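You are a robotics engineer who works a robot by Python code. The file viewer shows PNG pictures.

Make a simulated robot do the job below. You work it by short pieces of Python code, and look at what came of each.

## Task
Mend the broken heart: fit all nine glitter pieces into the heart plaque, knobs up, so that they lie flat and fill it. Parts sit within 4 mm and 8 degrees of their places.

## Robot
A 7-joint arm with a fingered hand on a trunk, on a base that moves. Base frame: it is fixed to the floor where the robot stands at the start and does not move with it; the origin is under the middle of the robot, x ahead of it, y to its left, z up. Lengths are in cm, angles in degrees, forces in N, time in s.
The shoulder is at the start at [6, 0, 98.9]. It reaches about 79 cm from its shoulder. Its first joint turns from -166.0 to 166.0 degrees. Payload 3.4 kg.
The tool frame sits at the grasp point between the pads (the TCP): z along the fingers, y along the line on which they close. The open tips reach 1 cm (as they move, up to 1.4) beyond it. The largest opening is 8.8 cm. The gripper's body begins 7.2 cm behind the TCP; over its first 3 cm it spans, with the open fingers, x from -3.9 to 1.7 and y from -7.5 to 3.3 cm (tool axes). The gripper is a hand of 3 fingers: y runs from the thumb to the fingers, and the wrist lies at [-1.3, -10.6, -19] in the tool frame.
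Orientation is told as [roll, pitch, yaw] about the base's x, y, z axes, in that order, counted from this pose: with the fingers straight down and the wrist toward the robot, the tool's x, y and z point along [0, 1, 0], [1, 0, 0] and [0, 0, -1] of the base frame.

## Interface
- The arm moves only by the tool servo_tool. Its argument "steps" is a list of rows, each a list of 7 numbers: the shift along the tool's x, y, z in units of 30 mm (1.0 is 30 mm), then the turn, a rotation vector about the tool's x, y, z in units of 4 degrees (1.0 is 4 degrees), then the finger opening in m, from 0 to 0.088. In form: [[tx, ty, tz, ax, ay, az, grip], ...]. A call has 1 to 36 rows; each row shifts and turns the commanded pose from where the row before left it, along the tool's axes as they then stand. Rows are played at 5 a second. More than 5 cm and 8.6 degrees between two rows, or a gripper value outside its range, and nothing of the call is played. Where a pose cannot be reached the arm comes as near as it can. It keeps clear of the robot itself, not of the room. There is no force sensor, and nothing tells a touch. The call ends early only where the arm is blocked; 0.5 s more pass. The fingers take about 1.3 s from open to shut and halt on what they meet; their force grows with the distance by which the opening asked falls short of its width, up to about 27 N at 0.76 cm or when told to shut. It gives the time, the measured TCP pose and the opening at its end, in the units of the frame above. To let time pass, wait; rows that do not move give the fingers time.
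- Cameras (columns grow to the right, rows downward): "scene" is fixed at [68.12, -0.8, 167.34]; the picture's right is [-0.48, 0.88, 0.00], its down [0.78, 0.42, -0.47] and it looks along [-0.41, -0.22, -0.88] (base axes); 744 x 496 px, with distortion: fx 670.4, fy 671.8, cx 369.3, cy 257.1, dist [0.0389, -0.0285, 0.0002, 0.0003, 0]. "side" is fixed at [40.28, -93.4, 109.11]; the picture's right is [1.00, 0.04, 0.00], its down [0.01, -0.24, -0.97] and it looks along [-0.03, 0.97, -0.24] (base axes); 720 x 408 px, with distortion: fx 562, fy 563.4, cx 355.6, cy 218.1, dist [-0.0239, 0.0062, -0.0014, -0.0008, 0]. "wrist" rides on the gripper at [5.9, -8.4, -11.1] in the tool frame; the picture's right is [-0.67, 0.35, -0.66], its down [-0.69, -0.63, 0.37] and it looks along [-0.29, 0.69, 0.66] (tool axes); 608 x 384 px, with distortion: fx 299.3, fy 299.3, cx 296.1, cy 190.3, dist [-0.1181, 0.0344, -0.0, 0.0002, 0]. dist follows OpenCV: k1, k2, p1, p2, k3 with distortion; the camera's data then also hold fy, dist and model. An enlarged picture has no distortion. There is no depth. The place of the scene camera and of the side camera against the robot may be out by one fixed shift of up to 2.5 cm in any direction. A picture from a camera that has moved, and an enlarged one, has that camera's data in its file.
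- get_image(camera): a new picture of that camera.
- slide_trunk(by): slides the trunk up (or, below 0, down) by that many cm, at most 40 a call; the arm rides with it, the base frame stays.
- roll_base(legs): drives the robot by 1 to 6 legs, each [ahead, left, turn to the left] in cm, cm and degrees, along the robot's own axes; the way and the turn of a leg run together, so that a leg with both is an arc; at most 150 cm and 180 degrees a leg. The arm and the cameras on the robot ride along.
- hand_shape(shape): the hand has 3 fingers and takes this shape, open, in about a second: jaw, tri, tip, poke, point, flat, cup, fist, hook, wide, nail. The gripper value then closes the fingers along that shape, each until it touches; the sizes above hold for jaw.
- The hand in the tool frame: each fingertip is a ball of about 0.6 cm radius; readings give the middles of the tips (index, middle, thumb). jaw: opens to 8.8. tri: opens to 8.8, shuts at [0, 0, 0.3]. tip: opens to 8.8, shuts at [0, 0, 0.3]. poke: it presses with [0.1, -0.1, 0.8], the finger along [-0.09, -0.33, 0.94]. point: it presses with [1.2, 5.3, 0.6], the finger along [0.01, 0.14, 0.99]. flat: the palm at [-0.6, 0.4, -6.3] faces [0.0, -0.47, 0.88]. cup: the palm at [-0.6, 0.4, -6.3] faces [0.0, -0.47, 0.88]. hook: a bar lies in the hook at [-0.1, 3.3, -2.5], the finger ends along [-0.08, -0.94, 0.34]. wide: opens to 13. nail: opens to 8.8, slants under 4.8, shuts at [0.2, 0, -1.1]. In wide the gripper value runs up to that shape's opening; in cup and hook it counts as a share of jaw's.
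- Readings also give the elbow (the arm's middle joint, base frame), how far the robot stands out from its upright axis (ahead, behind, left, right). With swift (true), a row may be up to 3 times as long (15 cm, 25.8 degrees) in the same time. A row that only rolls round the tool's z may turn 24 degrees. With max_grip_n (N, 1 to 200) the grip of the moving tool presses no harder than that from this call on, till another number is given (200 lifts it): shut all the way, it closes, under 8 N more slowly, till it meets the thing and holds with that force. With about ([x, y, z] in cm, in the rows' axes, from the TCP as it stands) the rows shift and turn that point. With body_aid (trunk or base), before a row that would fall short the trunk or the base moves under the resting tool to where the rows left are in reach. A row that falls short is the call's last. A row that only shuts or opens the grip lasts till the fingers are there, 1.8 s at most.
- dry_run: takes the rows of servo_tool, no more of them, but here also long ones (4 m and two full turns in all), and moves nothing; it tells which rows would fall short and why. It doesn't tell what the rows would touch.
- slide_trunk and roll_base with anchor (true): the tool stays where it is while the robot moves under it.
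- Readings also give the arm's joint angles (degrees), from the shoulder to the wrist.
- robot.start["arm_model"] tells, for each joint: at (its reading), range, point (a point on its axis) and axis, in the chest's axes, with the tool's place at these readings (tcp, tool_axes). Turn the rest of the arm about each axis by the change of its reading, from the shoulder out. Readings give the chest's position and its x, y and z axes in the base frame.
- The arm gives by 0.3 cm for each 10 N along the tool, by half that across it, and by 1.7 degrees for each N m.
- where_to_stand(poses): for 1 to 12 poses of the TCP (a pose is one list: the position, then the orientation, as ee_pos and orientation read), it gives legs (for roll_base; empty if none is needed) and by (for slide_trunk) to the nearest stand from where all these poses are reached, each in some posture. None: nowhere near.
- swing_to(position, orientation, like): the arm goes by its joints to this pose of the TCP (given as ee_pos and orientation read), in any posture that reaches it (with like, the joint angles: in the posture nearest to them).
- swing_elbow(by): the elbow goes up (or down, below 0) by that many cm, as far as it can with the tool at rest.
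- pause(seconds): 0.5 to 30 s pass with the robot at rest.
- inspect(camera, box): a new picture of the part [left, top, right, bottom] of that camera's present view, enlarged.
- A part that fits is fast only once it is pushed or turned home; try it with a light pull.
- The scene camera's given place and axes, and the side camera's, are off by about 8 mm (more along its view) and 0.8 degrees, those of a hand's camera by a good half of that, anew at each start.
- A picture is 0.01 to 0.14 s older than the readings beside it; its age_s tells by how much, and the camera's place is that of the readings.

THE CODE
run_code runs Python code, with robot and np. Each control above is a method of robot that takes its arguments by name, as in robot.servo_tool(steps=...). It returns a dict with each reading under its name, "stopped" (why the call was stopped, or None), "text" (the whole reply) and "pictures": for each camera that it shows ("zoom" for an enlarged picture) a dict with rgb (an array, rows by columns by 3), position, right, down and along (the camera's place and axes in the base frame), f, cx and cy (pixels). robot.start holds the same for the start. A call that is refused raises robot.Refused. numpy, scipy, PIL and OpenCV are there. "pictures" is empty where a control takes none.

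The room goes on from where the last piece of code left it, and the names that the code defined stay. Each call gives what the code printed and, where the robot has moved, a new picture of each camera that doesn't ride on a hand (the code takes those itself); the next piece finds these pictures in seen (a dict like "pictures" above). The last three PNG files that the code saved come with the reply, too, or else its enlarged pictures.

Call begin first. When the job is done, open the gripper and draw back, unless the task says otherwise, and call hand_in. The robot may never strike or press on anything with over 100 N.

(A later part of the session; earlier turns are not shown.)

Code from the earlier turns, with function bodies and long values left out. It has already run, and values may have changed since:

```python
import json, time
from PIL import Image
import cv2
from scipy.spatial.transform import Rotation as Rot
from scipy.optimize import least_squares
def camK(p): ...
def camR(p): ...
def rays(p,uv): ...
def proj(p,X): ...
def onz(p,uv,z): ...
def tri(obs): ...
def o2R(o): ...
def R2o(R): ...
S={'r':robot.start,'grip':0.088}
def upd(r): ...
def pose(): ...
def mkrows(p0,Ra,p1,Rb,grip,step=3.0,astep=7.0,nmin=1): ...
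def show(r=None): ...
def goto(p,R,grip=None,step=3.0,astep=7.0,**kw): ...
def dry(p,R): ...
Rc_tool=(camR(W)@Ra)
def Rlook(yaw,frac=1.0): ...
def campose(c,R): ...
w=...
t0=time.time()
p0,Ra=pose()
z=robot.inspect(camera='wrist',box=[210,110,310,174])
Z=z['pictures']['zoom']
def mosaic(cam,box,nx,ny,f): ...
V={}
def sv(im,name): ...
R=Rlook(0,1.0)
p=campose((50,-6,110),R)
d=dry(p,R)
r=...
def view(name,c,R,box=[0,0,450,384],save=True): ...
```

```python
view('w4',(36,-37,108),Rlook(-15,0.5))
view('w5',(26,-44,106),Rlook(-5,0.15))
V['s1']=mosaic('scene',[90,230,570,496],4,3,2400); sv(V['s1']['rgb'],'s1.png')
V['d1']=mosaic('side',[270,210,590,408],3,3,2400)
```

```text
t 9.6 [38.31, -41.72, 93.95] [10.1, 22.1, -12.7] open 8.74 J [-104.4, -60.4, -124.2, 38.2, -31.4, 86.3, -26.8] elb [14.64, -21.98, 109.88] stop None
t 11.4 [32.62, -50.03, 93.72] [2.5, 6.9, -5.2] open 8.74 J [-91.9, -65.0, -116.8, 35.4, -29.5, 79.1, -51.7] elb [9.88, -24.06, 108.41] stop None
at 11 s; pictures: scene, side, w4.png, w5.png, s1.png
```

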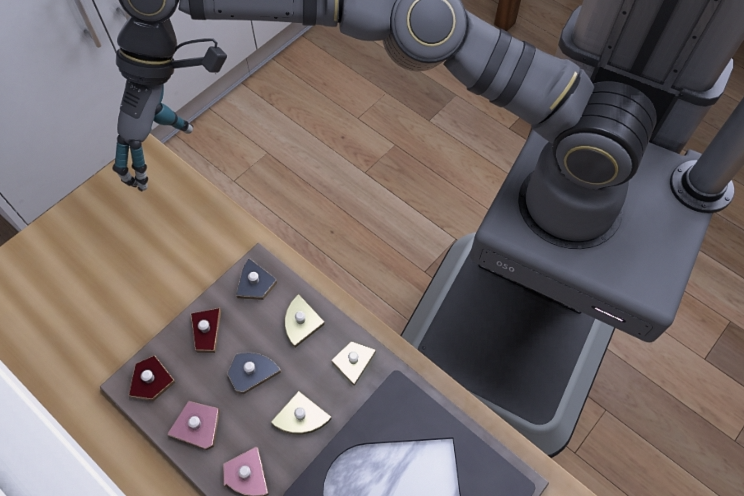

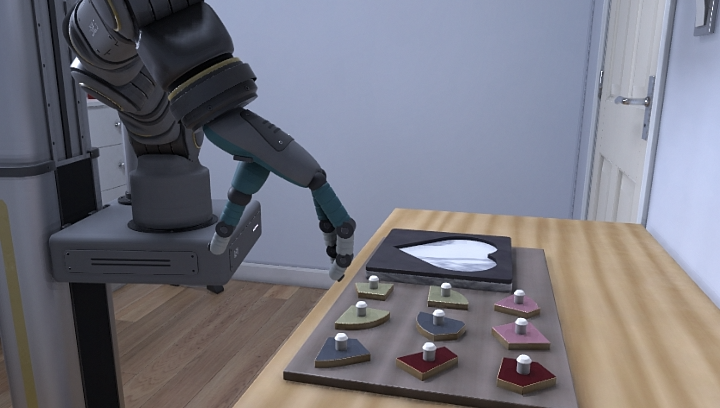

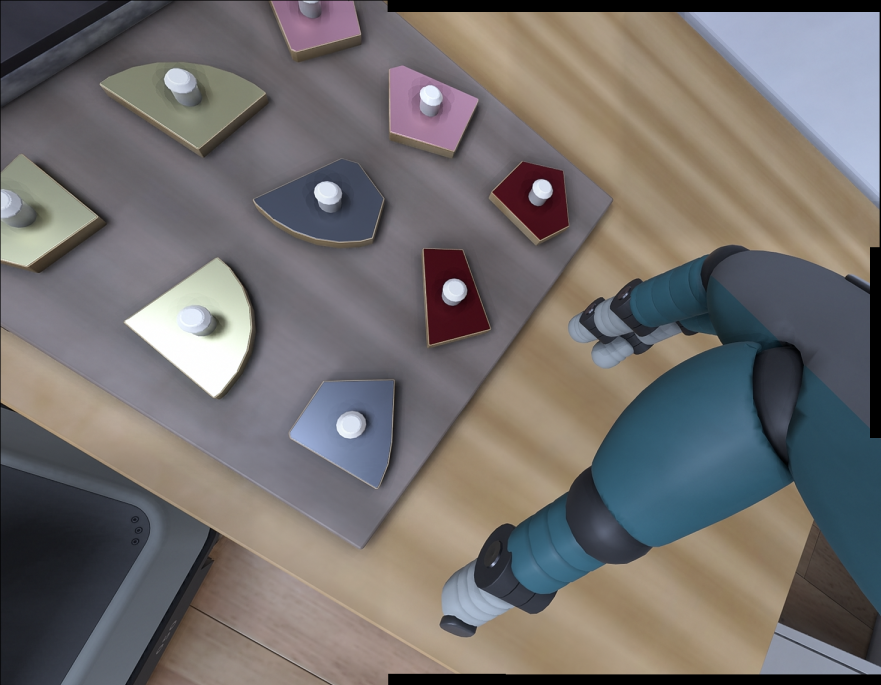

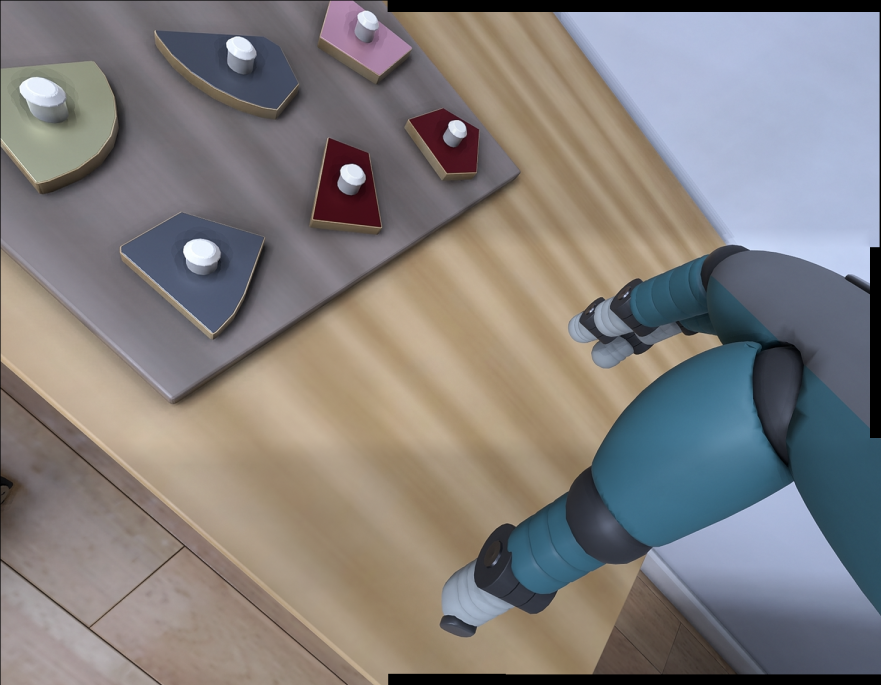

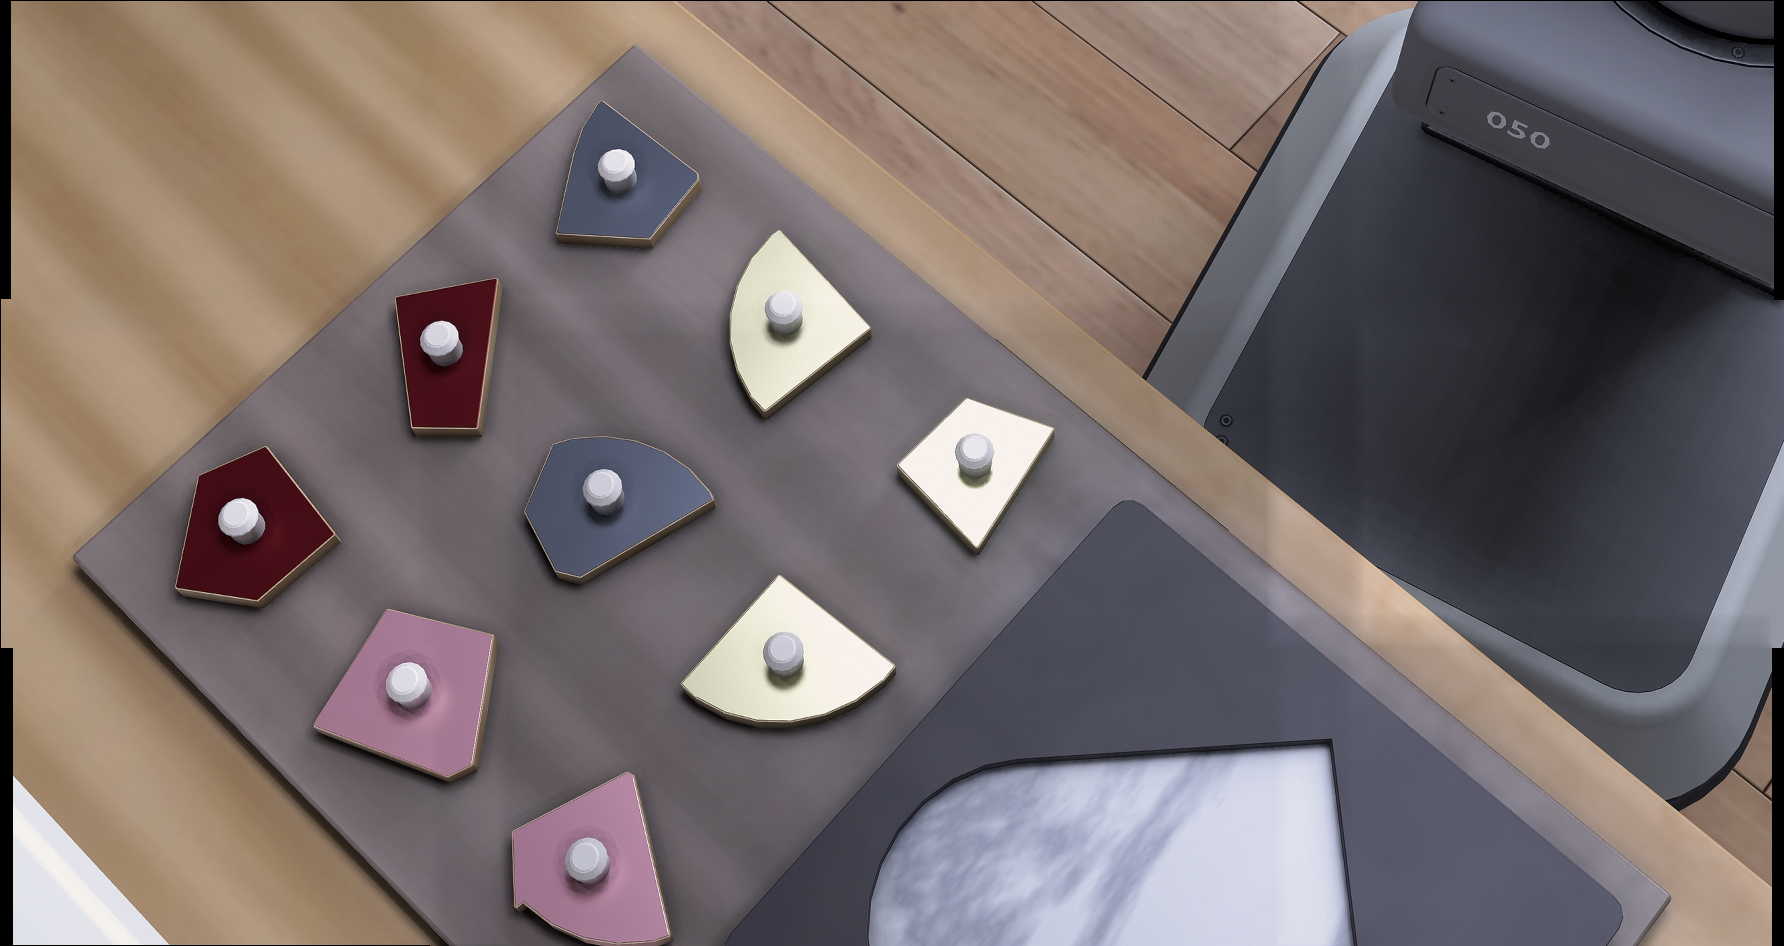

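```python
O={}
O['s1']={'0a':(601,101),'0c':(650,239),'0d':(557,234),'1a':(779,231),'1b':(870,328),'1c':(764,411),'2a':(967,399),'2b':(1053,429),'2c':(976,547),'2d':(898,465),
'3a':(396,297),'3b':(497,279),'3c':(478,428),'3d':(412,428),'4a':(553,444),'4b':(713,498),'4c':(578,577),'4d':(556,571),'4e':(525,511),'5a':(779,576),'5b':(894,665),'5c':(682,684),
'6a':(266,447),'6b':(335,534),'6c':(258,600),'6d':(176,587),'6e':(199,476),'7a':(387,609),'7b':(493,634),'7c':(472,766),'7d':(448,777),'7e':(314,726),'8b':(669,936),'8d':(515,907),'8e':(513,831),
'K0':(616,163),'K1':(783,304),'K2':(974,448),'K3':(438,336),'K4':(602,484),'K5':(783,650),'K6':(237,514),'K7':(406,679),'K8':(587,857),'Ht':(1332,739)}
O['w1']={'2a':(619,668),'2b':(528,620),'2c':(638,511),'2d':(705,607),'1a':(792,890),'1b':(710,763),'1c':(831,685),'5a':(835,519),'5b':(741,415),'5c':(930,442),'4b':(888,606),'4a':(1026,681),'4e':(1052,620),'8b':(954,252),'8d':(1066,304),'8e':(1067,358),'0a':(964,1068),
'K1':(800,787),'K2':(617,593),'K5':(842,432),'K8':(1019,303),'Ht':(295,225),'Hn':(676,31)}
del O['w1']['Hn']
O['w2']={'Ht':(673,607),'Hn':(996,346),'K4':(1327,968),'4b':(1209,934),'4a':(1357,1013),'2a':(955,993),'1b':(1037,1081),'1c':(1148,1013)}
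s=1/0.6
O['w3']={k:((u+.5)*s-.5,(v+.5)*s-.5) for k,(u,v) in {'Ht':(335.5,289),'Hn':(526,139.5),'2a':(503,518),'2b':(458,492),'2c':(513,430),'2d':(548,484),'K2':(503,484),'K5':(625,385),'5b':(566,372),'1a':(598,640),'K1':(601,592),'K3':(801,602),'3a':(817,629),'3b':(761,632),'3c':(775,542),'3d':(811,546)}.items()}
O['w4']={k:((u+.5)*s-.5,(v+.5)*s-.5) for k,(u,v) in {'0a':(377,488),'0c':(323,381),'0d':(395,379),'1a':(216,396),'1b':(125,322),'1c':(218,258),'2c':(22,155),'2d':(104,219),'2a':(33,266),'3a':(490,328),'3b':(428,345),'3c':(423,249),'3d':(463,250),'4a':(373,238),'4b':(254,201),'4c':(342,158),'4d':(358,163),'4e':(384,199),'5a':(200,149),'5b':(100,84),'5c':(267,94),'6a':(537,240),'6b':(490,193),'6c':(523,161),'6d':(563,170),'6e':(569,225),'7a':(453,151),'7b':(389,132),'7c':(389,69),'7d':(402,66),'7e':(478,99),'8e':(361,35),
'K0':(351,424),'K1':(194,319),'K3':(455,289),'K4':(327,191),'K5':(178,77),'K6':(542,187),'K7':(431,93)}.items()}
O['w5']={k:((u+.5)*s-.5,(v+.5)*s-.5) for k,(u,v) in {'0a':(212,334),'0c':(182,212),'0d':(265,237),'1a':(38,183),'1c':(93,62),'3a':(381,227),'3b':(311,220),'3c':(329,138),'3d':(369,153),'4a':(276,110),'4b':(154,30),'4e':(299,84),'6a':(444,174),'6b':(406,121),'6c':(443,108),'6d':(479,130),'6e':(476,172),'7a':(376,76),'7b':(319,38),'7e':(411,47),
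'K0':(201,250),'K1':(40,87),'K3':(352,172),'K4':(240,45),'K6':(457,127),'K7':(366,18)}.items()}
def corr(P,x):
    # x: 3 translation (camera axes, cm), 3 rotation (camera axes, deg)
    R=camR(P); Q=dict(P); Rn=Rot.from_rotvec(np.radians(x[3:6])).as_matrix().T@R
    Q['position']=P['position']+R.T@np.asarray(x[:3]); Q['right'],Q['down'],Q['along']=Rn; return Q
def BA(O,V,sp=0.04,sr=0.08,verbose=True):
    names=sorted({k for o in O.values() for k in o}); names=[n for n in names if sum(n in o for o in O.values())>=2]
    views=list(O)
    X0=np.array([tri([(V[v],O[v][n]) for v in views if n in O[v]])[0] for n in names])
    def unpack(x):
        he=x[:6]; pv=x[6:6+6*len(views)].reshape(-1,6); X=x[6+6*len(views):].reshape(-1,3); return he,pv,X
    def cams(he,pv): return {v:(corr(corr(V[v],he),pv[i]) if V[v]['cam']=='wrist' else corr(V[v],pv[i])) for i,v in enumerate(views)}
    idx={v:[names.index(n) for n in O[v] if n in names] for v in views}; uv={v:np.array([O[v][n] for n in O[v] if n in names]) for v in views}
    def res(x):
        he,pv,X=unpack(x); C=cams(he,pv); out=[he[:3]/0.4,he[3:]/0.5]
        for i,v in enumerate(views):
            out.append((proj(C[v],X[idx[v]])-uv[v]).ravel()/1.0)
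            out+= [pv[i,:3]/sp,pv[i,3:]/sr] if V[v]['cam']=='wrist' else [pv[i,:3]/2.0,pv[i,3:]/0.8]
        for pre in ['K','0123456789']:
            zz=X[[i for i,n in enumerate(names) if n[0] in pre],2]; out.append((zz-zz.mean())/0.03)
        return np.concatenate(out)
    sol=least_squares(res,np.r_[np.zeros(6+6*len(views)),X0.ravel()],loss='soft_l1',f_scale=2)
    he,pv,X=unpack(sol.x); C=cams(he,pv)
    if verbose:
        print('he',he, 'sd',np.sqrt(np.diag(np.linalg.inv(sol.jac.T@sol.jac)))[:6])
        for i,v in enumerate(views):
            e=proj(C[v],X[idx[v]])-uv[v]; print(v,pv[i],'rms',np.sqrt((e**2).mean()).round(2),[(names[j],ee.round(1)) for j,ee in zip(idx[v],e) if np.linalg.norm(ee)>3])
    return he,dict(zip(views,pv)),dict(zip(names,X)),C
HE,PV,PT,C=BA(O,V)
for k,v in PT.items(): print(k,v)
for v in V:
    if V[v]['cam']=='wrist':
        rd=V[v]['reading']; Ra=o2R(rd['orientation']); print(v,Ra.T@(V[v]['position']-rd['ee_pos']),np.degrees(Rot.from_matrix((camR(V[v])@Ra)@Rc_tool.T).as_rotvec()))
```

```text
he [-0.021 -0.371  0.05  -0.45  -0.053  0.299] sd [0.209 0.257 0.212 0.126 0.109 0.221]
s1 [ 1.125  0.195  1.967  0.581 -0.08  -0.166] rms 0.72 []
w1 [ 0.033 -0.014  0.087  0.024  0.12  -0.098] rms 0.73 []
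w2 [-0.027  0.051 -0.007 -0.116 -0.069  0.054] rms 0.74 []
w3 [-0.007 -0.035 -0.038  0.113 -0.021  0.028] rms 1.05 []
w4 [ 0.018 -0.008  0.024 -0.092 -0.015  0.031] rms 1.21 [('2d', array([-6.1, -1.5])), ('2a', array([-4.8,  0.8]))]
w5 [-0.016  0.008 -0.045  0.05   0.002 -0.018] rms 1.07 [('7a', array([ 3.1, -0.9]))]
0a [ 34.213 -38.32   78.196]
0c [ 38.561 -33.153  78.199]
0d [ 40.176 -36.574  78.197]
1a [ 35.774 -28.839  78.201]
1b [ 37.617 -23.437  78.2  ]
1c [ 42.564 -25.273  78.189]
2a [ 38.4   -18.702  78.181]
2b [ 37.853 -15.137  78.199]
2c [ 43.349 -15.41   78.219]
2d [ 41.989 -19.697  78.132]
3a [ 45.526 -40.56   78.227]
3b [ 42.897 -37.505  78.194]
3c [ 48.462 -34.604  78.192]
3d [ 49.703 -36.824  78.182]
4a [ 47.618 -31.683  78.208]
4b [ 46.478 -25.132  78.224]
4c [ 51.528 -27.856  78.214]
4d [ 51.735 -28.749  78.203]
4e [ 50.369 -31.122  78.196]
5a [ 47.892 -21.367  78.182]
5b [ 48.733 -15.858  78.24 ]
5c [ 53.057 -22.389  78.178]
6a [ 52.945 -41.176  78.179]
6b [ 54.473 -36.842  78.167]
6c [ 58.003 -37.876  78.215]
6d [ 59.059 -40.834  78.209]
6e [ 55.19  -42.785  78.209]
7a [ 55.912 -33.399  78.188]
7b [ 54.816 -29.413  78.196]
7c [ 59.148 -27.342  78.193]
7d [ 59.888 -27.894  78.189]
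7e [ 60.736 -33.192  78.207]
8b [ 60.681 -17.969  78.197]
8d [ 62.452 -23.23   78.196]
8e [ 60.357 -24.784  78.197]
Hn [59.263 -4.146 79.073]
Ht [43.745 -0.652 79.31 ]
K0 [ 36.87  -35.586  79.75 ]
K1 [ 38.915 -26.462  79.765]
K2 [ 40.49  -17.087  79.752]
K3 [ 46.409 -37.428  79.743]
K4 [ 48.412 -28.56   79.756]
K5 [ 50.472 -19.372  79.772]
K6 [ 55.865 -39.806  79.756]
K7 [ 57.898 -30.688  79.766]
K8 [ 59.932 -21.581  79.744]
w1 [  5.809  -8.541 -10.982] [-0.072  0.017 -0.04 ]
w2 [  5.704  -8.342 -11.084] [-0.02  -0.095  0.143]
w3 [  5.577  -8.5   -10.951] [-0.071 -0.168  0.014]
w4 [  5.827  -8.471 -11.156] [-0.091 -0.098  0.036]
w5 [  5.831  -8.474 -11.07 ] [-0.193 -0.044 -0.007]
at 11 s; pictures: none, as the robot has not moved
```

```python
def ortho(P,z,xr,yr,s):
    # image: up = +x, left = +y ; s px per cm
    xs=np.arange(xr[1],xr[0],-1/s); ys=np.arange(yr[1],yr[0],-1/s)
    X,Y=np.meshgrid(xs,ys,indexing='ij'); uv=proj(P,np.c_[X.ravel(),Y.ravel(),np.full(X.size,z)]).astype(np.float32).reshape(X.shape+(2,))
    return cv2.remap(P['rgb'],uv[...,0],uv[...,1],cv2.INTER_CUBIC)
sv(V['d1']['rgb'],'d1.png')
sv(ortho(C['s1'],78.2,(32,65),(-45,-13),40),'o1.png')
sv(ortho(C['w3'],79.2,(36,68),(-16,12),40),'o2.png')
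```

```text
at 11 s; pictures: d1.png, o1.png, o2.png
```

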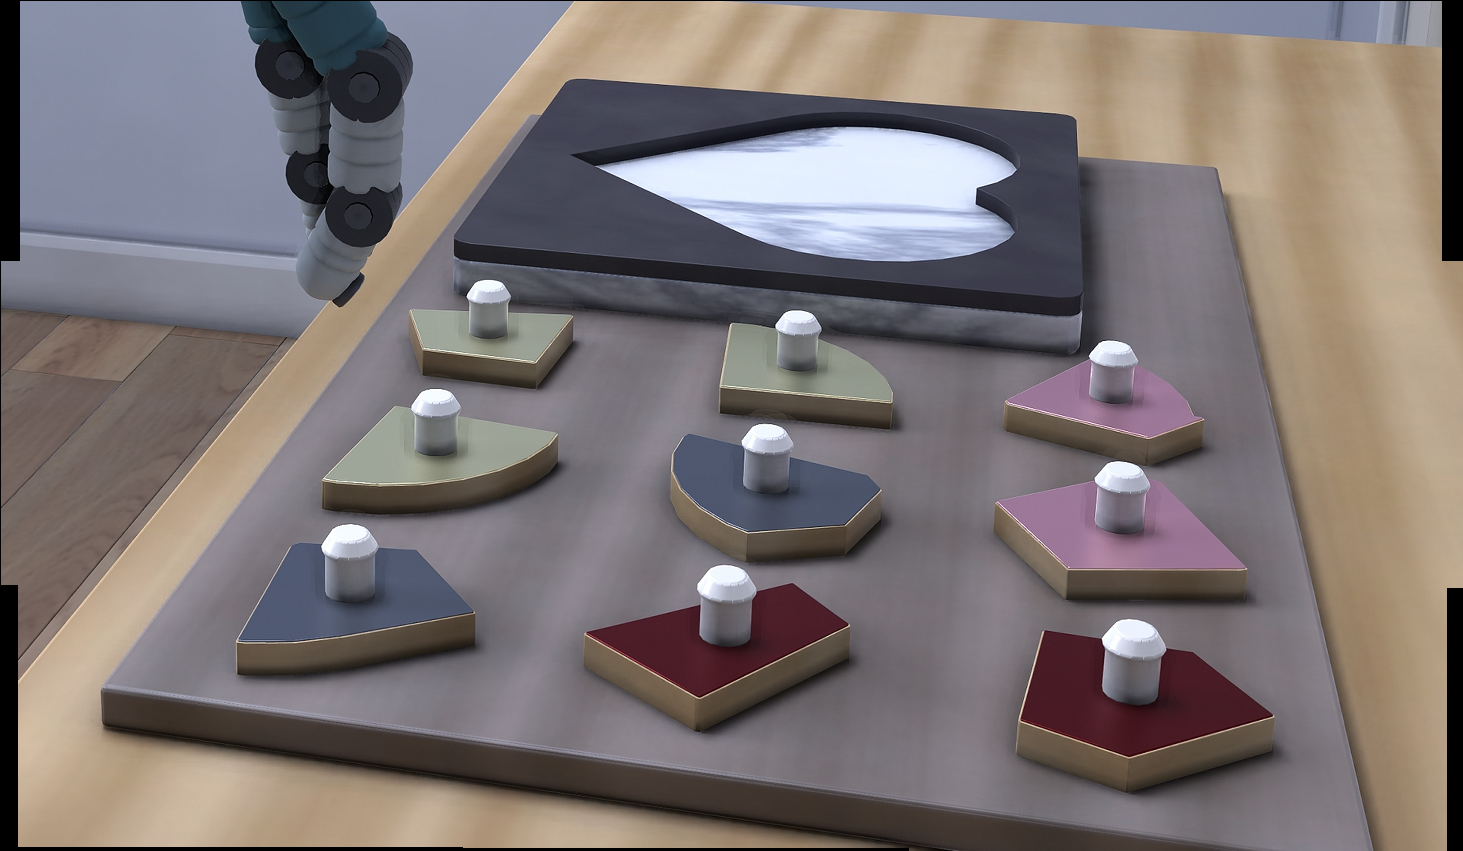

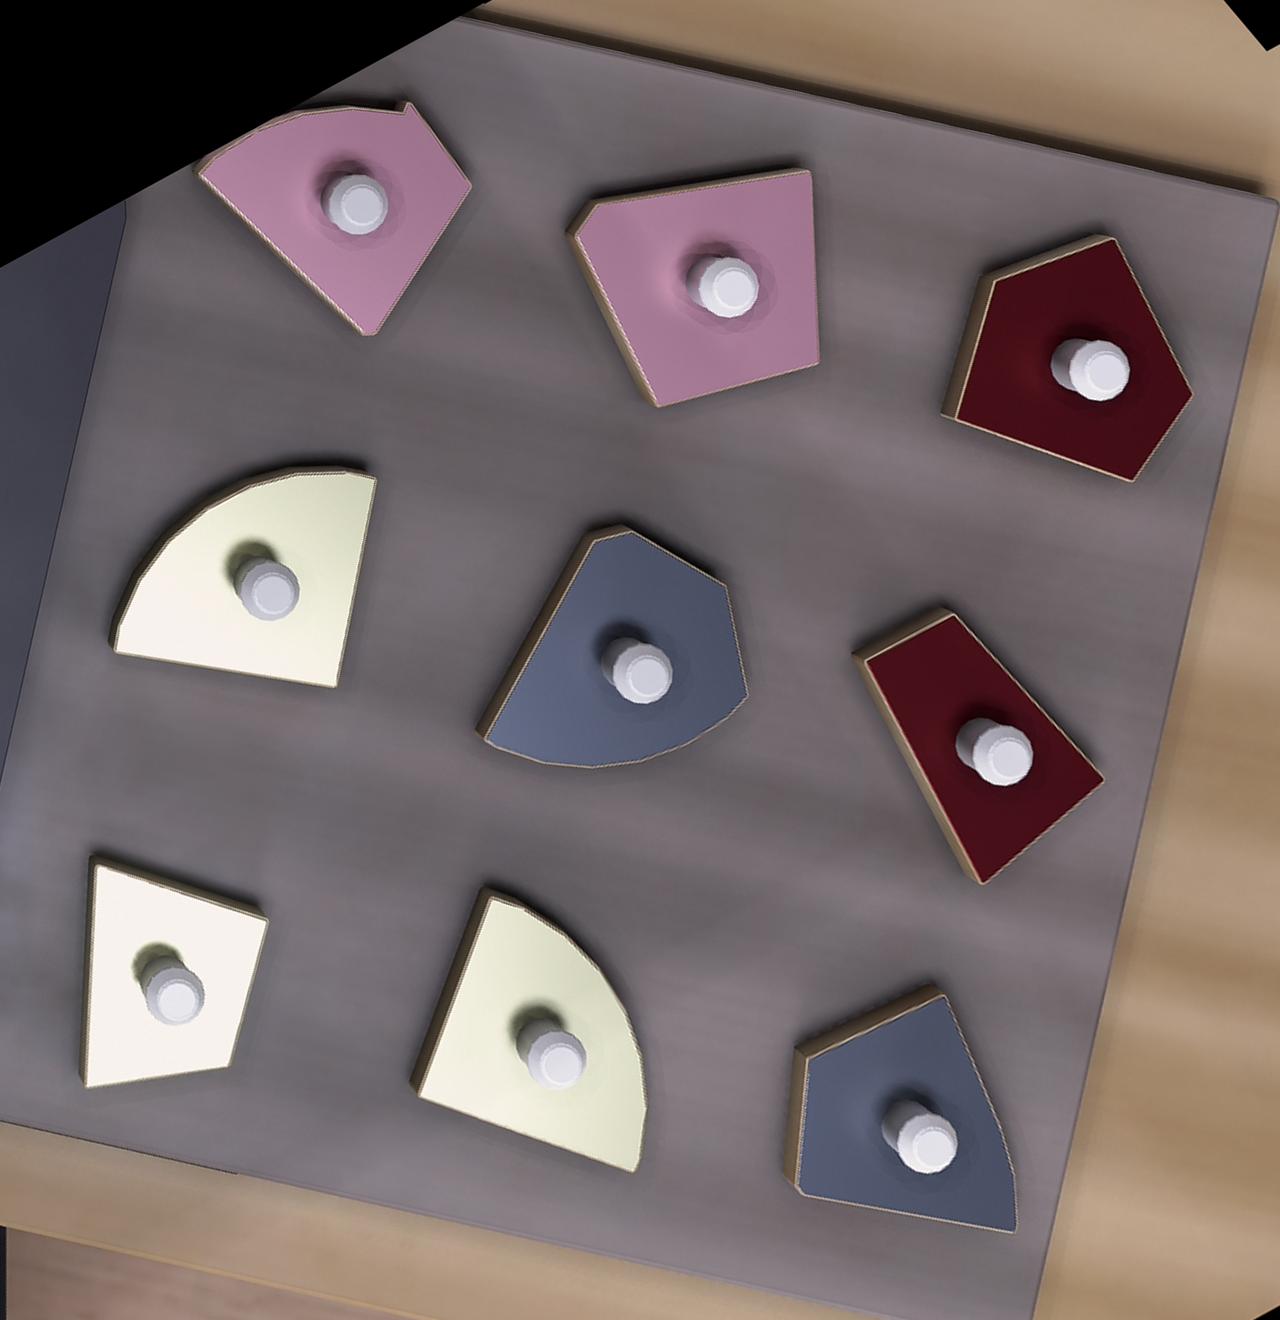

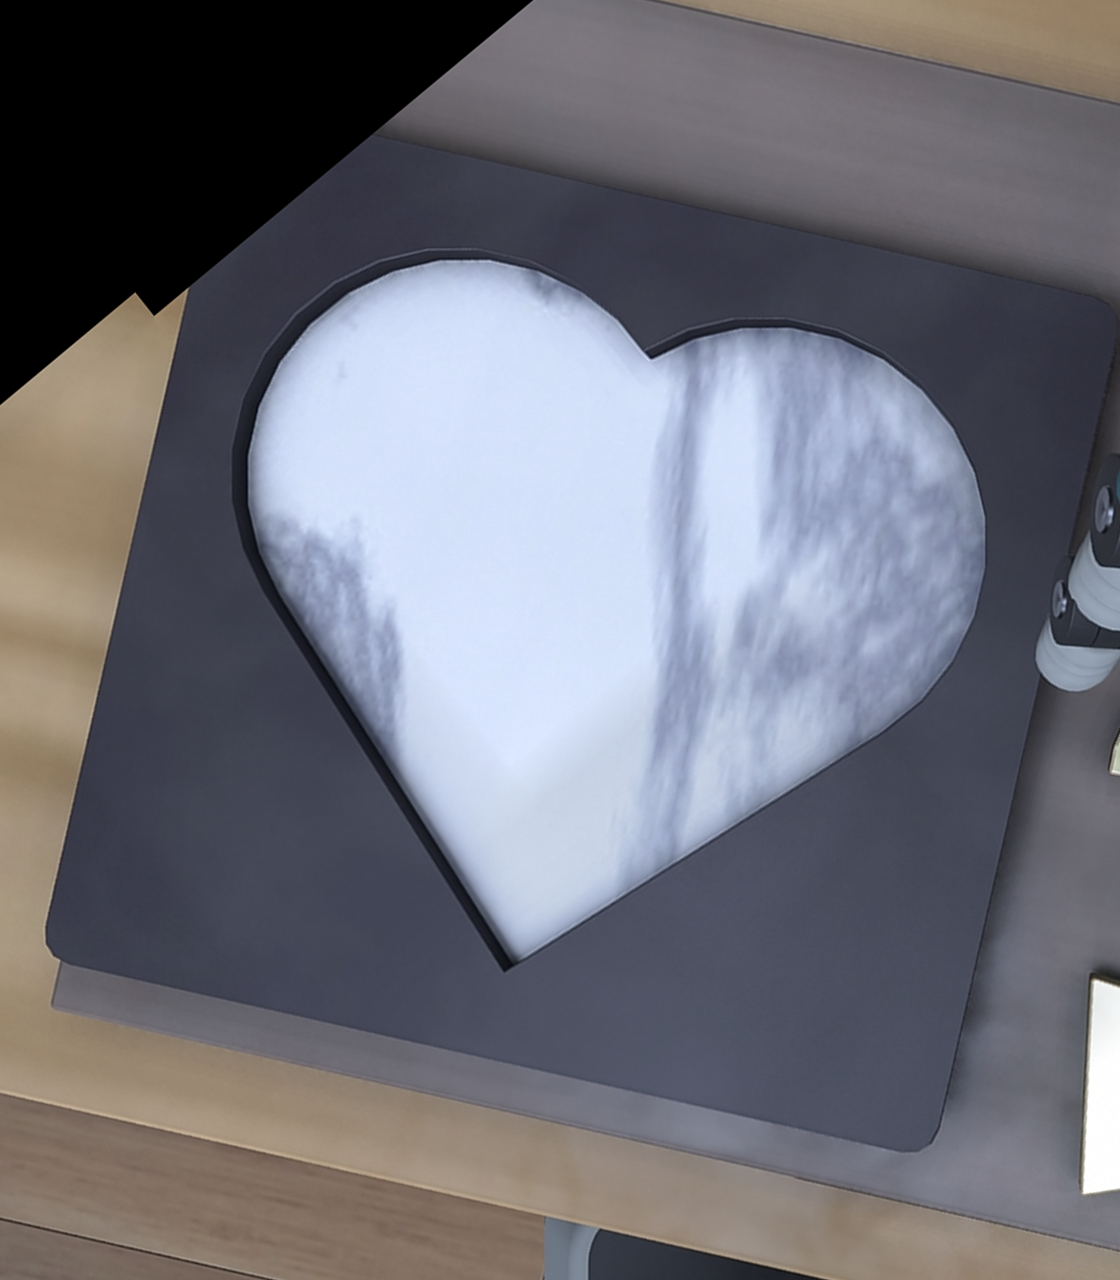

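```python
px={8:[(199,176),(240,139),(275,119),(320,108),(360,108),(403,113),(406,103),(412,103),(471,186),(375,334),(364,334)],
7:[(578,238),(598,205),(810,171),(819,363),(659,406)],
6:[(994,282),(1114,238),(1192,393),(1133,481),(957,418)],
5:[(116,652),(119,630),(141,582),(175,537),(215,503),(260,481),(300,472),(345,472),(376,478),(336,686)],
4:[(485,739),(594,540),(629,530),(726,585),(748,695),(724,719),(680,746),(635,762),(590,767),(545,764),(510,753)],
3:[(866,661),(954,613),(1104,779),(982,883)],
2:[(95,865),(268,919),(231,1066),(86,1087)],
1:[(492,896),(521,904),(565,935),(600,973),(626,1015),(641,1060),(647,1108),(641,1155),(635,1171),(419,1096)],
0:[(806,1059),(946,994),(1000,1125),(1015,1178),(1016,1232),(805,1194),(799,1185)]}
POLY={i:np.array([(65-v/40,-13-u/40) for u,v in q]) for i,q in px.items()}
KN={i:PT['K%d'%i][:2] for i in range(9)}
def centroid(P):
    x,y=P.T; c=x*np.roll(y,-1)-np.roll(x,-1)*y; A=c.sum()/2
    return np.array([((x+np.roll(x,-1))*c).sum(),((y+np.roll(y,-1))*c).sum()])/(6*A),A
for i in range(9): print(i,centroid(POLY[i]),KN[i],centroid(POLY[i])[0]-KN[i])
hp=[(504,972),(243,551),(232,500),(233,445),(247,392),(273,343),(312,300),(364,267),(425,249),(480,249),(535,265),(580,290),(620,321),(649,349),(690,328),(740,318),(795,319),(845,333),(890,358),(930,393),(960,437),(979,485),(986,540),(981,600),(953,665),(920,706)]
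HP=np.array([(68-v/40,12-u/40) for u,v in hp])
def rot2(a): c,s=np.cos(np.radians(a)),np.sin(np.radians(a)); return np.array([[c,-s],[s,c]])
def heart(tip,ang,a,n=60):
    # tip at the origin, axis along +x
    e1=np.array([1,1])/2**.5; e2=np.array([1,-1])/2**.5
    t=np.linspace(0,np.pi,n)
    c1=a*e1+a/2*e2; c2=a*e2+a/2*e1
    l=c1+a/2*(-np.cos(t)[:,None]*e2+np.sin(t)[:,None]*e1)
    r_=c2+a/2*(np.cos(t)[:,None]*e1+np.sin(t)[:,None]*e2)
    return np.vstack([[0,0],l,r_[1:]])@rot2(ang).T+tip
def sdist(Q,P):
    # signed distance of points Q to polygon P (positive inside)
    a=P; b=np.roll(P,-1,0); d=b-a
    t=(((Q[:,None]-a)*d).sum(2)/(d*d).sum(1)).clip(0,1)
    D=np.linalg.norm(Q[:,None]-(a+t[...,None]*d),axis=2).min(1)
    c=((a[:,1]>Q[:,1:2])!=(b[:,1]>Q[:,1:2]))&(Q[:,0:1]<d[:,0]*(Q[:,1:2]-a[:,1])/(d[:,1]+1e-12)+a[:,0])
    return np.where(c.sum(1)%2==1,D,-D)
sol=least_squares(lambda x: np.r_[sdist(HP,heart(x[:2],x[2],x[3])),x[:2]-HP[0]],[43.7,-0.6,-13,11.3]); print(sol.x,sol.fun)
HX=sol.x
print('areas',sum(abs(centroid(POLY[i])[1]) for i in range(9)),abs(centroid(HP)[1]))
# matched edges: (piece, start vertex) ; edges run to the next vertex
M=[((8,10),(1,8)),((1,9),(0,4)),((0,6),(6,0)),((0,0),(2,1)),((8,8),(6,1)),((6,2),(4,2)),((6,3),(7,4)),((6,4),(2,2)),((2,3),(3,1)),((3,2),(7,3)),((8,7),(4,3)),((4,1),(7,0)),((4,0),(5,9)),((5,8),(7,1))]
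BD={8:[0,1,2,3,4],1:list(range(9)),0:[1,2,3,4],2:[0,1],3:[0,1,3],7:[2,3],5:list(range(9)),4:[4,5,6,7,8,9,10,0]}
def place(i,x): return (POLY[i]-KN[i])@rot2(x[2]).T+x[:2]
def edge(P,k): return P[k],P[(k+1)%len(P)]
# initial chain from piece 8
def align(src,dst):
    a=np.degrees(np.arctan2(*(dst[1]-dst[0])[::-1])-np.arctan2(*(src[1]-src[0])[::-1])); return a,np.mean(dst,0)-rot2(a)@np.mean(src,0)
T={}
a_,t_=align([POLY[8][5]-KN[8],POLY[8][0]-KN[8]],[HP[13],np.array([68-250/40,12-460/40])]); T[8]=np.r_[t_,a_]
for _ in range(5):
    for e1,e2 in M+[(b_,a_) for a_,b_ in M]:
        if e1[0] in T and e2[0] not in T:
            d0,d1=edge(place(e1[0],T[e1[0]]),e1[1]); s0,s1=edge(POLY[e2[0]]-KN[e2[0]],e2[1])
            a_,t_=align([s0,s1],[d1,d0]); T[e2[0]]=np.r_[t_,a_]
def solve_layout(T,H):
    def res(x):
        TT=x[:27].reshape(9,3); g,gb=x[27:]; PP={i:place(i,TT[i]) for i in range(9)}; out=[]
        for (i,k),(j,l) in M:
            a0,a1=edge(PP[i],k); b0,b1=edge(PP[j],l)
            d=(a1-a0)/np.linalg.norm(a1-a0); n=np.array([d[1],-d[0]])*np.sign(centroid(PP[i])[1])
            out+=[(b1-a0)@n-g,(b0-a1)@n-g,0.3*((b0+b1-a0-a1)/2)@d]
        for i,ks in BD.items(): out+=list((sdist(PP[i][ks],H)-gb)*min(1,(3/len(ks))**.5))
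        return np.array(out)
    sol=least_squares(res,np.r_[np.ravel([T[i] for i in range(9)]),0.1,0.1]); return sol
H=heart(HX[:2],HX[2],HX[3])
sol=solve_layout(T,HP); T={i:sol.x[3*i:3*i+3] for i in range(9)}
print('gaps',sol.x[27:],'res',sol.fun.round(2))
for i in range(9): T[i][2]=(T[i][2]+180)%360-180; print(i,KN[i],T[i])
def o_px(P,xr,yr,s): return np.c_[(yr[1]-P[:,1])*s,(xr[1]-P[:,0])*s]
def drawpoly(im,q,col,th=1,closed=True): cv2.polylines(im,[np.round(q*16).astype(np.int32)],closed,col,th,cv2.LINE_AA,4)
im=ortho(C['w3'],79.2,(42,64),(-14,8),50)
for i in range(9):
    drawpoly(im,o_px(place(i,T[i]),(42,64),(-14,8),50),(255,0,0)); cv2.putText(im,str(i),tuple(int(v) for v in o_px(T[i][None,:2],(42,64),(-14,8),50)[0]),0,1,(0,0,255),2)
drawpoly(im,o_px(HP,(42,64),(-14,8),50),(0,255,0))
sv(im,'sol.png')
```

```text
0 (array([ 36.897, -35.671]), np.float64(-22.390937499999836)) [ 36.87  -35.586] [ 0.026 -0.085]
1 (array([ 38.935, -26.522]), np.float64(-23.772812500000043)) [ 38.915 -26.462] [ 0.019 -0.061]
2 (array([ 40.496, -17.133]), np.float64(-18.571875000000034)) [ 40.49  -17.087] [ 0.006 -0.046]
3 (array([ 46.447, -37.517]), np.float64(-19.048750000000155)) [ 46.409 -37.428] [ 0.037 -0.089]
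4 (array([ 48.445, -28.644]), np.float64(-25.3671875)) [ 48.412 -28.56 ] [ 0.033 -0.084]
5 (array([ 50.479, -19.477]), np.float64(-23.885624999999834)) [ 50.472 -19.372] [ 0.007 -0.105]
6 (array([ 55.908, -39.898]), np.float64(-22.58499999999981)) [ 55.865 -39.806] [ 0.043 -0.092]
7 (array([ 57.942, -30.783]), np.float64(-25.57062499999995)) [ 57.898 -30.688] [ 0.044 -0.095]
8 (array([ 60.005, -21.631]), np.float64(-22.556250000000205)) [ 59.932 -21.581] [ 0.072 -0.051]
[ 43.707  -0.611 -12.67   11.212] [-0.013 -0.022  0.011  0.035  0.046  0.034  0.011 -0.013 -0.039 -0.029  0.029  0.054 -0.019 -0.015 -0.062 -0.037 -0.036 -0.014  0.014  0.011  0.03
  0.029  0.042 -0.02  -0.038 -0.056  0.007 -0.011]
areas 203.74906249999987 222.73124999999996
gaps [0.184 0.133] res [-0.02 -0.02  0.03  0.   -0.02 -0.01  0.06 -0.05  0.03 -0.02  0.01  0.01  0.01 -0.01 -0.02  0.03 -0.02  0.   -0.    0.03  0.02  0.06 -0.06 -0.
  0.01 -0.01  0.01  0.03 -0.02 -0.01 -0.02  0.01 -0.05 -0.03  0.02  0.01  0.01  0.01 -0.01  0.01  0.01  0.01  0.09 -0.01 -0.08 -0.07  0.03 -0.
 -0.05 -0.01  0.   -0.01 -0.01 -0.02  0.01  0.01 -0.01 -0.05  0.04  0.02  0.02 -0.02  0.    0.01 -0.   -0.    0.01  0.04 -0.01  0.01  0.   -0.01
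 -0.03  0.02  0.03  0.01  0.01  0.03  0.01  0.01 -0.   -0.03 -0.03  0.04]
0 [ 36.87  -35.586] [  53.595    2.805 -169.913]
1 [ 38.915 -26.462] [ 58.256   3.009 110.192]
2 [ 40.49  -17.087] [ 49.486   0.191 139.589]
3 [ 46.409 -37.428] [46.882 -2.535 94.963]
4 [ 48.412 -28.56 ] [ 57.457  -7.239 159.643]
5 [ 50.472 -19.372] [  54.076  -10.328 -130.289]
6 [ 55.865 -39.806] [53.63  -2.556 74.835]
7 [ 57.898 -30.688] [ 50.804  -6.461 -60.232]
8 [ 59.932 -21.581] [ 58.498  -1.381 -45.201]
at 11 s; pictures: sol.png
```

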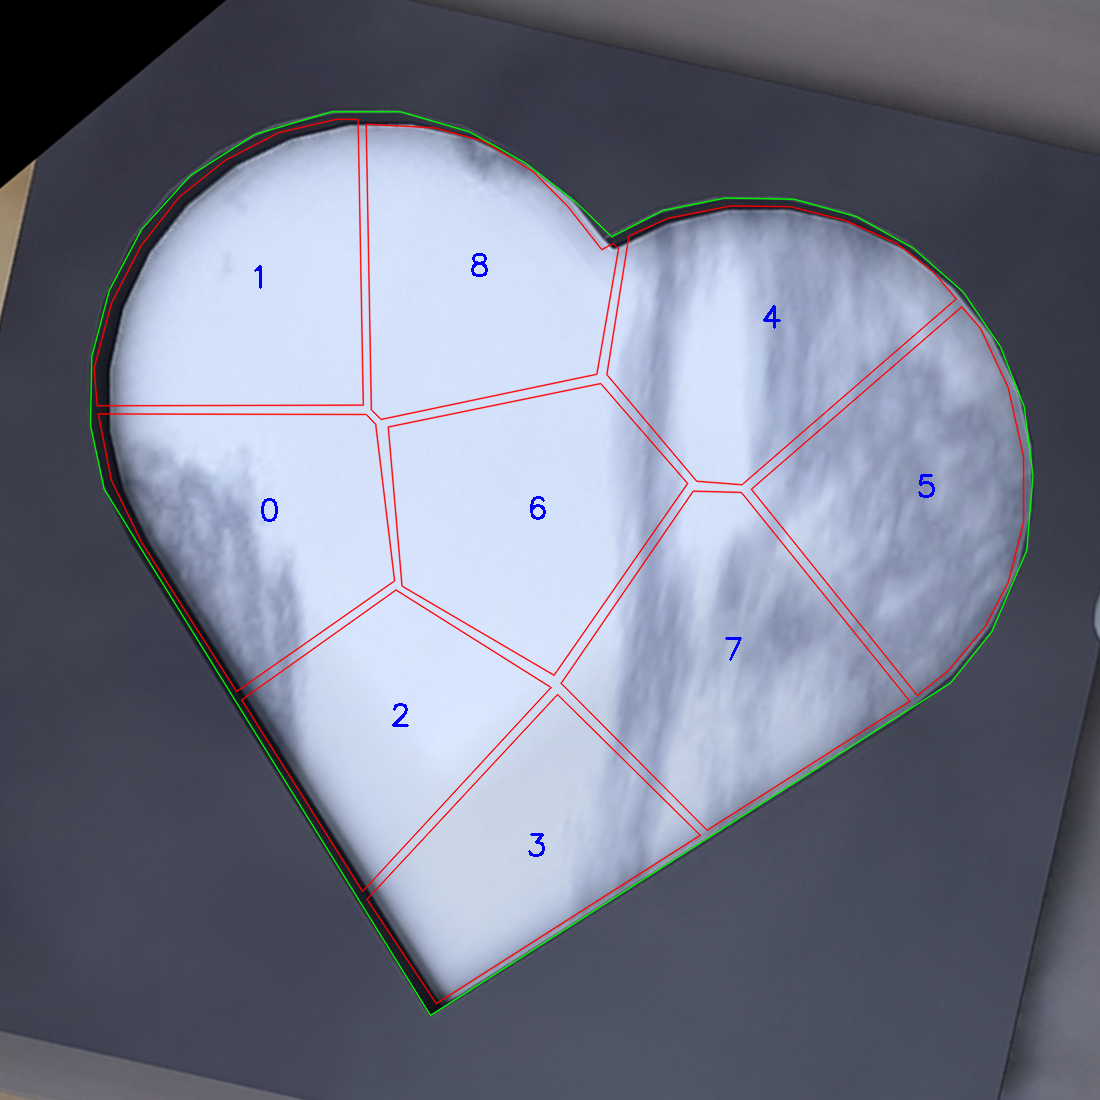

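```python
AM=robot.start['arm_model']
AQ=np.array(AM['at']);AP=np.array(AM['point']);AX=np.array(AM['axis']);AX/=np.linalg.norm(AX,axis=1)[:,None];RG=np.array(AM['range'])
def fk(q,chest=None,full=False):
    R=np.eye(3);t=np.zeros(3);pts=[];axs=[]
    for j in range(7):
        pts.append(R@AP[j]+t); axs.append(R@AX[j])
        Rj=cv2.Rodrigues(AX[j]*np.radians(q[j]-AQ[j]))[0]
        t=t+R@(AP[j]-Rj@AP[j]); R=R@Rj
    c=np.array([0,0.05,98.87]) if chest is None else chest
    p=R@np.array(AM['tcp'])+t+c; Rt=R@np.array(AM['tool_axes']).T
    return (p,Rt,np.array(pts)+c,np.array(axs)) if full else (p,Rt)
for v in V:
    rd=V[v]['reading']; p,Rt=fk(rd['joint angles']); print(v,p-rd['ee_pos'],R2o(Rt)-rd['orientation'],rd['chest position'])
def ik(p,R,q0,chest=None,it=60):
    q=np.array(q0,float); mid=RG.mean(1); half=(RG[:,1]-RG[:,0])/2
    for k in range(it):
        pp,Rt,pts,axs=fk(q,chest,True)
        e=np.r_[p-pp,20*cv2.Rodrigues(R@Rt.T)[0].ravel()]
        J=np.vstack([np.cross(axs,pp-pts).T,20*axs.T])
        Ji=J.T@np.linalg.inv(J@J.T+1.0*np.eye(6))
        g=-((q-mid)/half)**7*0.15*(k<it-12)
        dq=Ji@e+(np.eye(7)-np.linalg.pinv(J)@J)@g
        dq*=min(1,0.3/ (np.abs(dq).max()+1e-9))
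        q=np.clip(q+np.degrees(dq),RG[:,0],RG[:,1])
    pp,Rt=fk(q,chest); return q,np.linalg.norm(np.r_[p-pp,20*cv2.Rodrigues(R@Rt.T)[0].ravel()])
def Ry(y): return o2R([0,0,y])
q0=np.array([-104.7,-41.6,-123.2,72.2,-20.7,80.3,-19.9])
def yawrange(p,chest=None):
    y0=round(np.degrees(np.arctan2(p[1]-(0 if chest is None else chest[1]),p[0]-6))/10)*10; out=[]
    qc,e=ik(p,Ry(y0),q0,chest)
    if e>0.1: return None
    for sg in(-1,1):
        q=qc;y=y0
        while abs(y)<200:
            q2,e=ik(p,Ry(y+sg*10),q,chest,30)
            if e>0.1: break
            q=q2;y+=sg*10
        out.append((y,q.round()))
    return out
for i in range(9):
    print(i,round(T[i][2]),'pick',yawrange(np.r_[KN[i],81]),'\n     place',yawrange(np.r_[T[i][:2],82]))
```

```text
w1 [ 0.097  0.008 -0.082] [ 0.085  0.167 -0.024] [0.02, 0.05, 98.86]
w2 [ 0.091  0.011 -0.015] [-0.098  0.162  0.037] [0.05, 0.07, 98.85]
w3 [ 0.139 -0.102  0.003] [-0.019  0.075 -0.099] [0.05, 0.06, 98.85]
w4 [0.26  0.055 0.012] [-0.132  0.186 -0.071] [0.02, 0.02, 98.85]
w5 [0.202 0.123 0.019] [-0.012  0.108  0.051] [-0.0, 0.01, 98.85]
s1 [0.202 0.123 0.019] [-0.012  0.108  0.051] [-0.0, 0.01, 98.85]
d1 [0.202 0.123 0.019] [-0.012  0.108  0.051] [-0.0, 0.01, 98.85]
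0 -170 pick [(-200, array([-122.,  -74., -134.,   40.,  -52.,  115.,  169.])), (100, array([-113.,  -81., -121.,   29.,  -35.,  113., -139.]))] 
     place [(-110, array([-164.,  -68., -119.,   66.,  -76.,  107.,  149.])), (140, array([-160.,  -79., -115.,   35.,  -34.,  108., -125.]))]
1 110 pick None 
     place [(-80, array([-161.,  -70., -114.,   70.,  -93.,   97.,  124.])), (110, array([-163.,  -83., -112.,   21.,  -32.,   99., -105.]))]
2 140 pick [(-200, array([-119.,  -67., -116.,   78.,  136., -106.,   26.])), (0, array([ -70.,  -54.,  -99.,  131.,   97.,  -26., -155.]))] 
     place [(-140, array([-160.,  -63., -126.,   68.,  -55.,  108.,  172.])), (190, array([-156.,  -73., -116.,   56.,  -51.,  115., -163.]))]
3 95 pick [(-140, array([-130.,  -77., -123.,   39.,  -87.,  101.,  122.])), (40, array([-107.,  -78., -118.,   40.,  -24.,   77.,  -85.]))] 
     place None
4 160 pick [(-160, array([-143.,  -80., -125.,   28.,  -75.,  114.,  142.])), (80, array([-125.,  -83., -117.,   24.,  -28.,  101., -112.]))] 
     place [(-120, array([-162.,  -75., -120.,   43.,  -82.,  109.,  137.])), (100, array([-150.,  -82., -114.,   25.,  -29.,   98., -106.]))]
5 -130 pick [(-160, array([-147.,  -74., -128.,   42.,  -64.,  113.,  158.])), (110, array([-136.,  -81., -118.,   28.,  -32.,  108., -126.]))] 
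     place [(-140, array([-157.,  -73., -125.,   45.,  -70.,  113.,  152.])), (110, array([-142.,  -79., -116.,   36.,  -29.,  101., -115.]))]
6 75 pick [(-90, array([-133.,  -80., -118.,   34.,  -97.,   74.,   80.])), (0, array([-118.,  -81., -115.,   32.,  -41.,   55.,  -42.]))] 
     place [(-130, array([-162.,  -70., -123.,   55.,  -69.,  111.,  156.])), (140, array([-158.,  -81., -116.,   27.,  -37.,  113., -133.]))]
7 -60 pick [(-100, array([-140.,  -78., -119.,   39.,  -97.,   86.,   98.])), (30, array([-125.,  -82., -115.,   29.,  -30.,   68.,  -67.]))] 
     place [(-150, array([-155.,  -67., -128.,   58.,  -55.,  111.,  169.])), (160, array([-151.,  -76., -119.,   42.,  -42.,  115., -150.]))]
8 -45 pick [(-110, array([-158.,  -83., -117.,   21.,  -98.,   98.,  106.])), (50, array([-133.,  -82., -116.,   30.,  -28.,   74.,  -77.]))] 
     place [(-100, array([-163.,  -73., -117.,   55.,  -88.,  104.,  131.])), (100, array([-152.,  -80., -114.,   33.,  -28.,   92.,  -99.]))]
at 11 s; pictures: none, as the robot has not moved
```

```python
r=goto([42,-36,90],Ry(0)); show()
def grip(g,n=1,**kw):
    S['grip']=g; return upd(robot.servo_tool(steps=[[0,0,0,0,0,0,g]]*n,**kw))
for sh in ['tri','tip','jaw']:
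    upd(robot.hand_shape(shape=sh))
    for g in [0.04,0.026,0.02,0.012,0.005]:
        r=grip(g,2); print(sh,g,r['opening'],r['fingertips'],r['ee_pos'],r['orientation'])
        if g==0.012:
            V['f_'+sh]=robot.inspect(camera='side',box=[310,180,450,280])['pictures']['zoom']
            V['g_'+sh]=robot.inspect(camera='wrist',box=[190,130,430,290])['pictures']['zoom']
sv(np.hstack([V['f_'+sh]['rgb'] for sh in ['tri','tip','jaw']]),'f.png')
sv(np.hstack([V['g_'+sh]['rgb'] for sh in ['tri','tip','jaw']]),'g.png')
```

```text
t 13.0 [41.94, -36.09, 90.07] [0.2, 0.0, 0.3] open 8.74 J [-79.0, -51.1, -110.5, 86.9, -25.8, 44.6, -38.7] elb [5.02, -21.46, 114.43] stop None
tri 0.04 3.94 [[0.75, 2.49, 0.38], [-0.75, 2.53, 0.35], [-0.03, -2.71, 0.23]] [41.79, -35.89, 90.07] [0.3, -0.1, 0.4]
tri 0.026 2.59 [[0.67, 1.75, 0.29], [-0.69, 1.78, 0.36], [0.04, -1.91, 0.24]] [41.79, -35.89, 90.07] [0.3, -0.1, 0.4]
tri 0.02 1.83 [[0.65, 1.48, 0.27], [-0.66, 1.56, 0.26], [0.02, -1.6, 0.32]] [41.79, -35.89, 90.07] [0.3, -0.1, 0.4]
tri 0.012 1.12 [[0.66, 1.19, 0.28], [-0.68, 1.12, 0.3], [-0.02, -1.18, 0.15]] [41.79, -35.89, 90.07] [0.3, -0.1, 0.4]
tri 0.005 0.62 [[0.71, 0.73, 0.24], [-0.76, 0.56, 0.16], [0.12, -0.32, -0.01]] [41.79, -35.89, 90.07] [0.3, -0.1, 0.4]
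tip 0.04 3.86 [[-0.01, 2.62, 0.34], [-0.88, -0.29, -4.01], [-0.06, -2.78, 0.31]] [41.79, -35.89, 90.07] [0.3, -0.1, 0.4]
tip 0.026 2.46 [[0.04, 1.74, 0.33], [-0.71, -0.34, -4.03], [-0.02, -1.81, 0.2]] [41.79, -35.89, 90.07] [0.3, -0.1, 0.4]
tip 0.02 1.97 [[-0.03, 1.53, 0.32], [-0.66, -0.37, -3.87], [-0.05, -1.66, 0.14]] [41.79, -35.89, 90.07] [0.3, -0.1, 0.4]
tip 0.012 1.19 [[0.14, 0.76, 0.2], [-0.72, -0.32, -4.0], [0.02, -0.96, 0.13]] [41.79, -35.89, 90.07] [0.3, -0.1, 0.4]
tip 0.005 0.37 [[0.11, 0.76, 0.31], [-0.72, -0.22, -3.96], [-0.01, -0.84, 0.17]] [41.79, -35.89, 90.07] [0.3, -0.1, 0.4]
jaw 0.04 3.96 [[0.48, 2.53, 0.32], [-0.9, 2.52, 0.29], [0.04, -2.58, 0.29]] [41.79, -35.89, 90.07] [0.3, -0.1, 0.4]
jaw 0.026 2.47 [[0.48, 1.63, 0.3], [-0.84, 1.88, 0.3], [-0.01, -1.51, 0.22]] [41.79, -35.89, 90.07] [0.3, -0.1, 0.4]
jaw 0.02 2.0 [[0.48, 1.49, 0.23], [-0.86, 1.68, 0.3], [-0.01, -1.51, 0.22]] [41.79, -35.89, 90.07] [0.3, -0.1, 0.4]
jaw 0.012 1.05 [[0.53, 0.77, 0.14], [-0.88, 0.97, 0.34], [0.1, -0.59, 0.06]] [41.79, -35.89, 90.07] [0.3, -0.1, 0.4]
jaw 0.005 0.41 [[0.56, 0.82, 0.27], [-0.91, 0.84, 0.32], [-0.02, -0.86, 0.36]] [41.79, -35.89, 90.07] [0.3, -0.1, 0.4]
at 35 s; pictures: scene, side, g.png
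```

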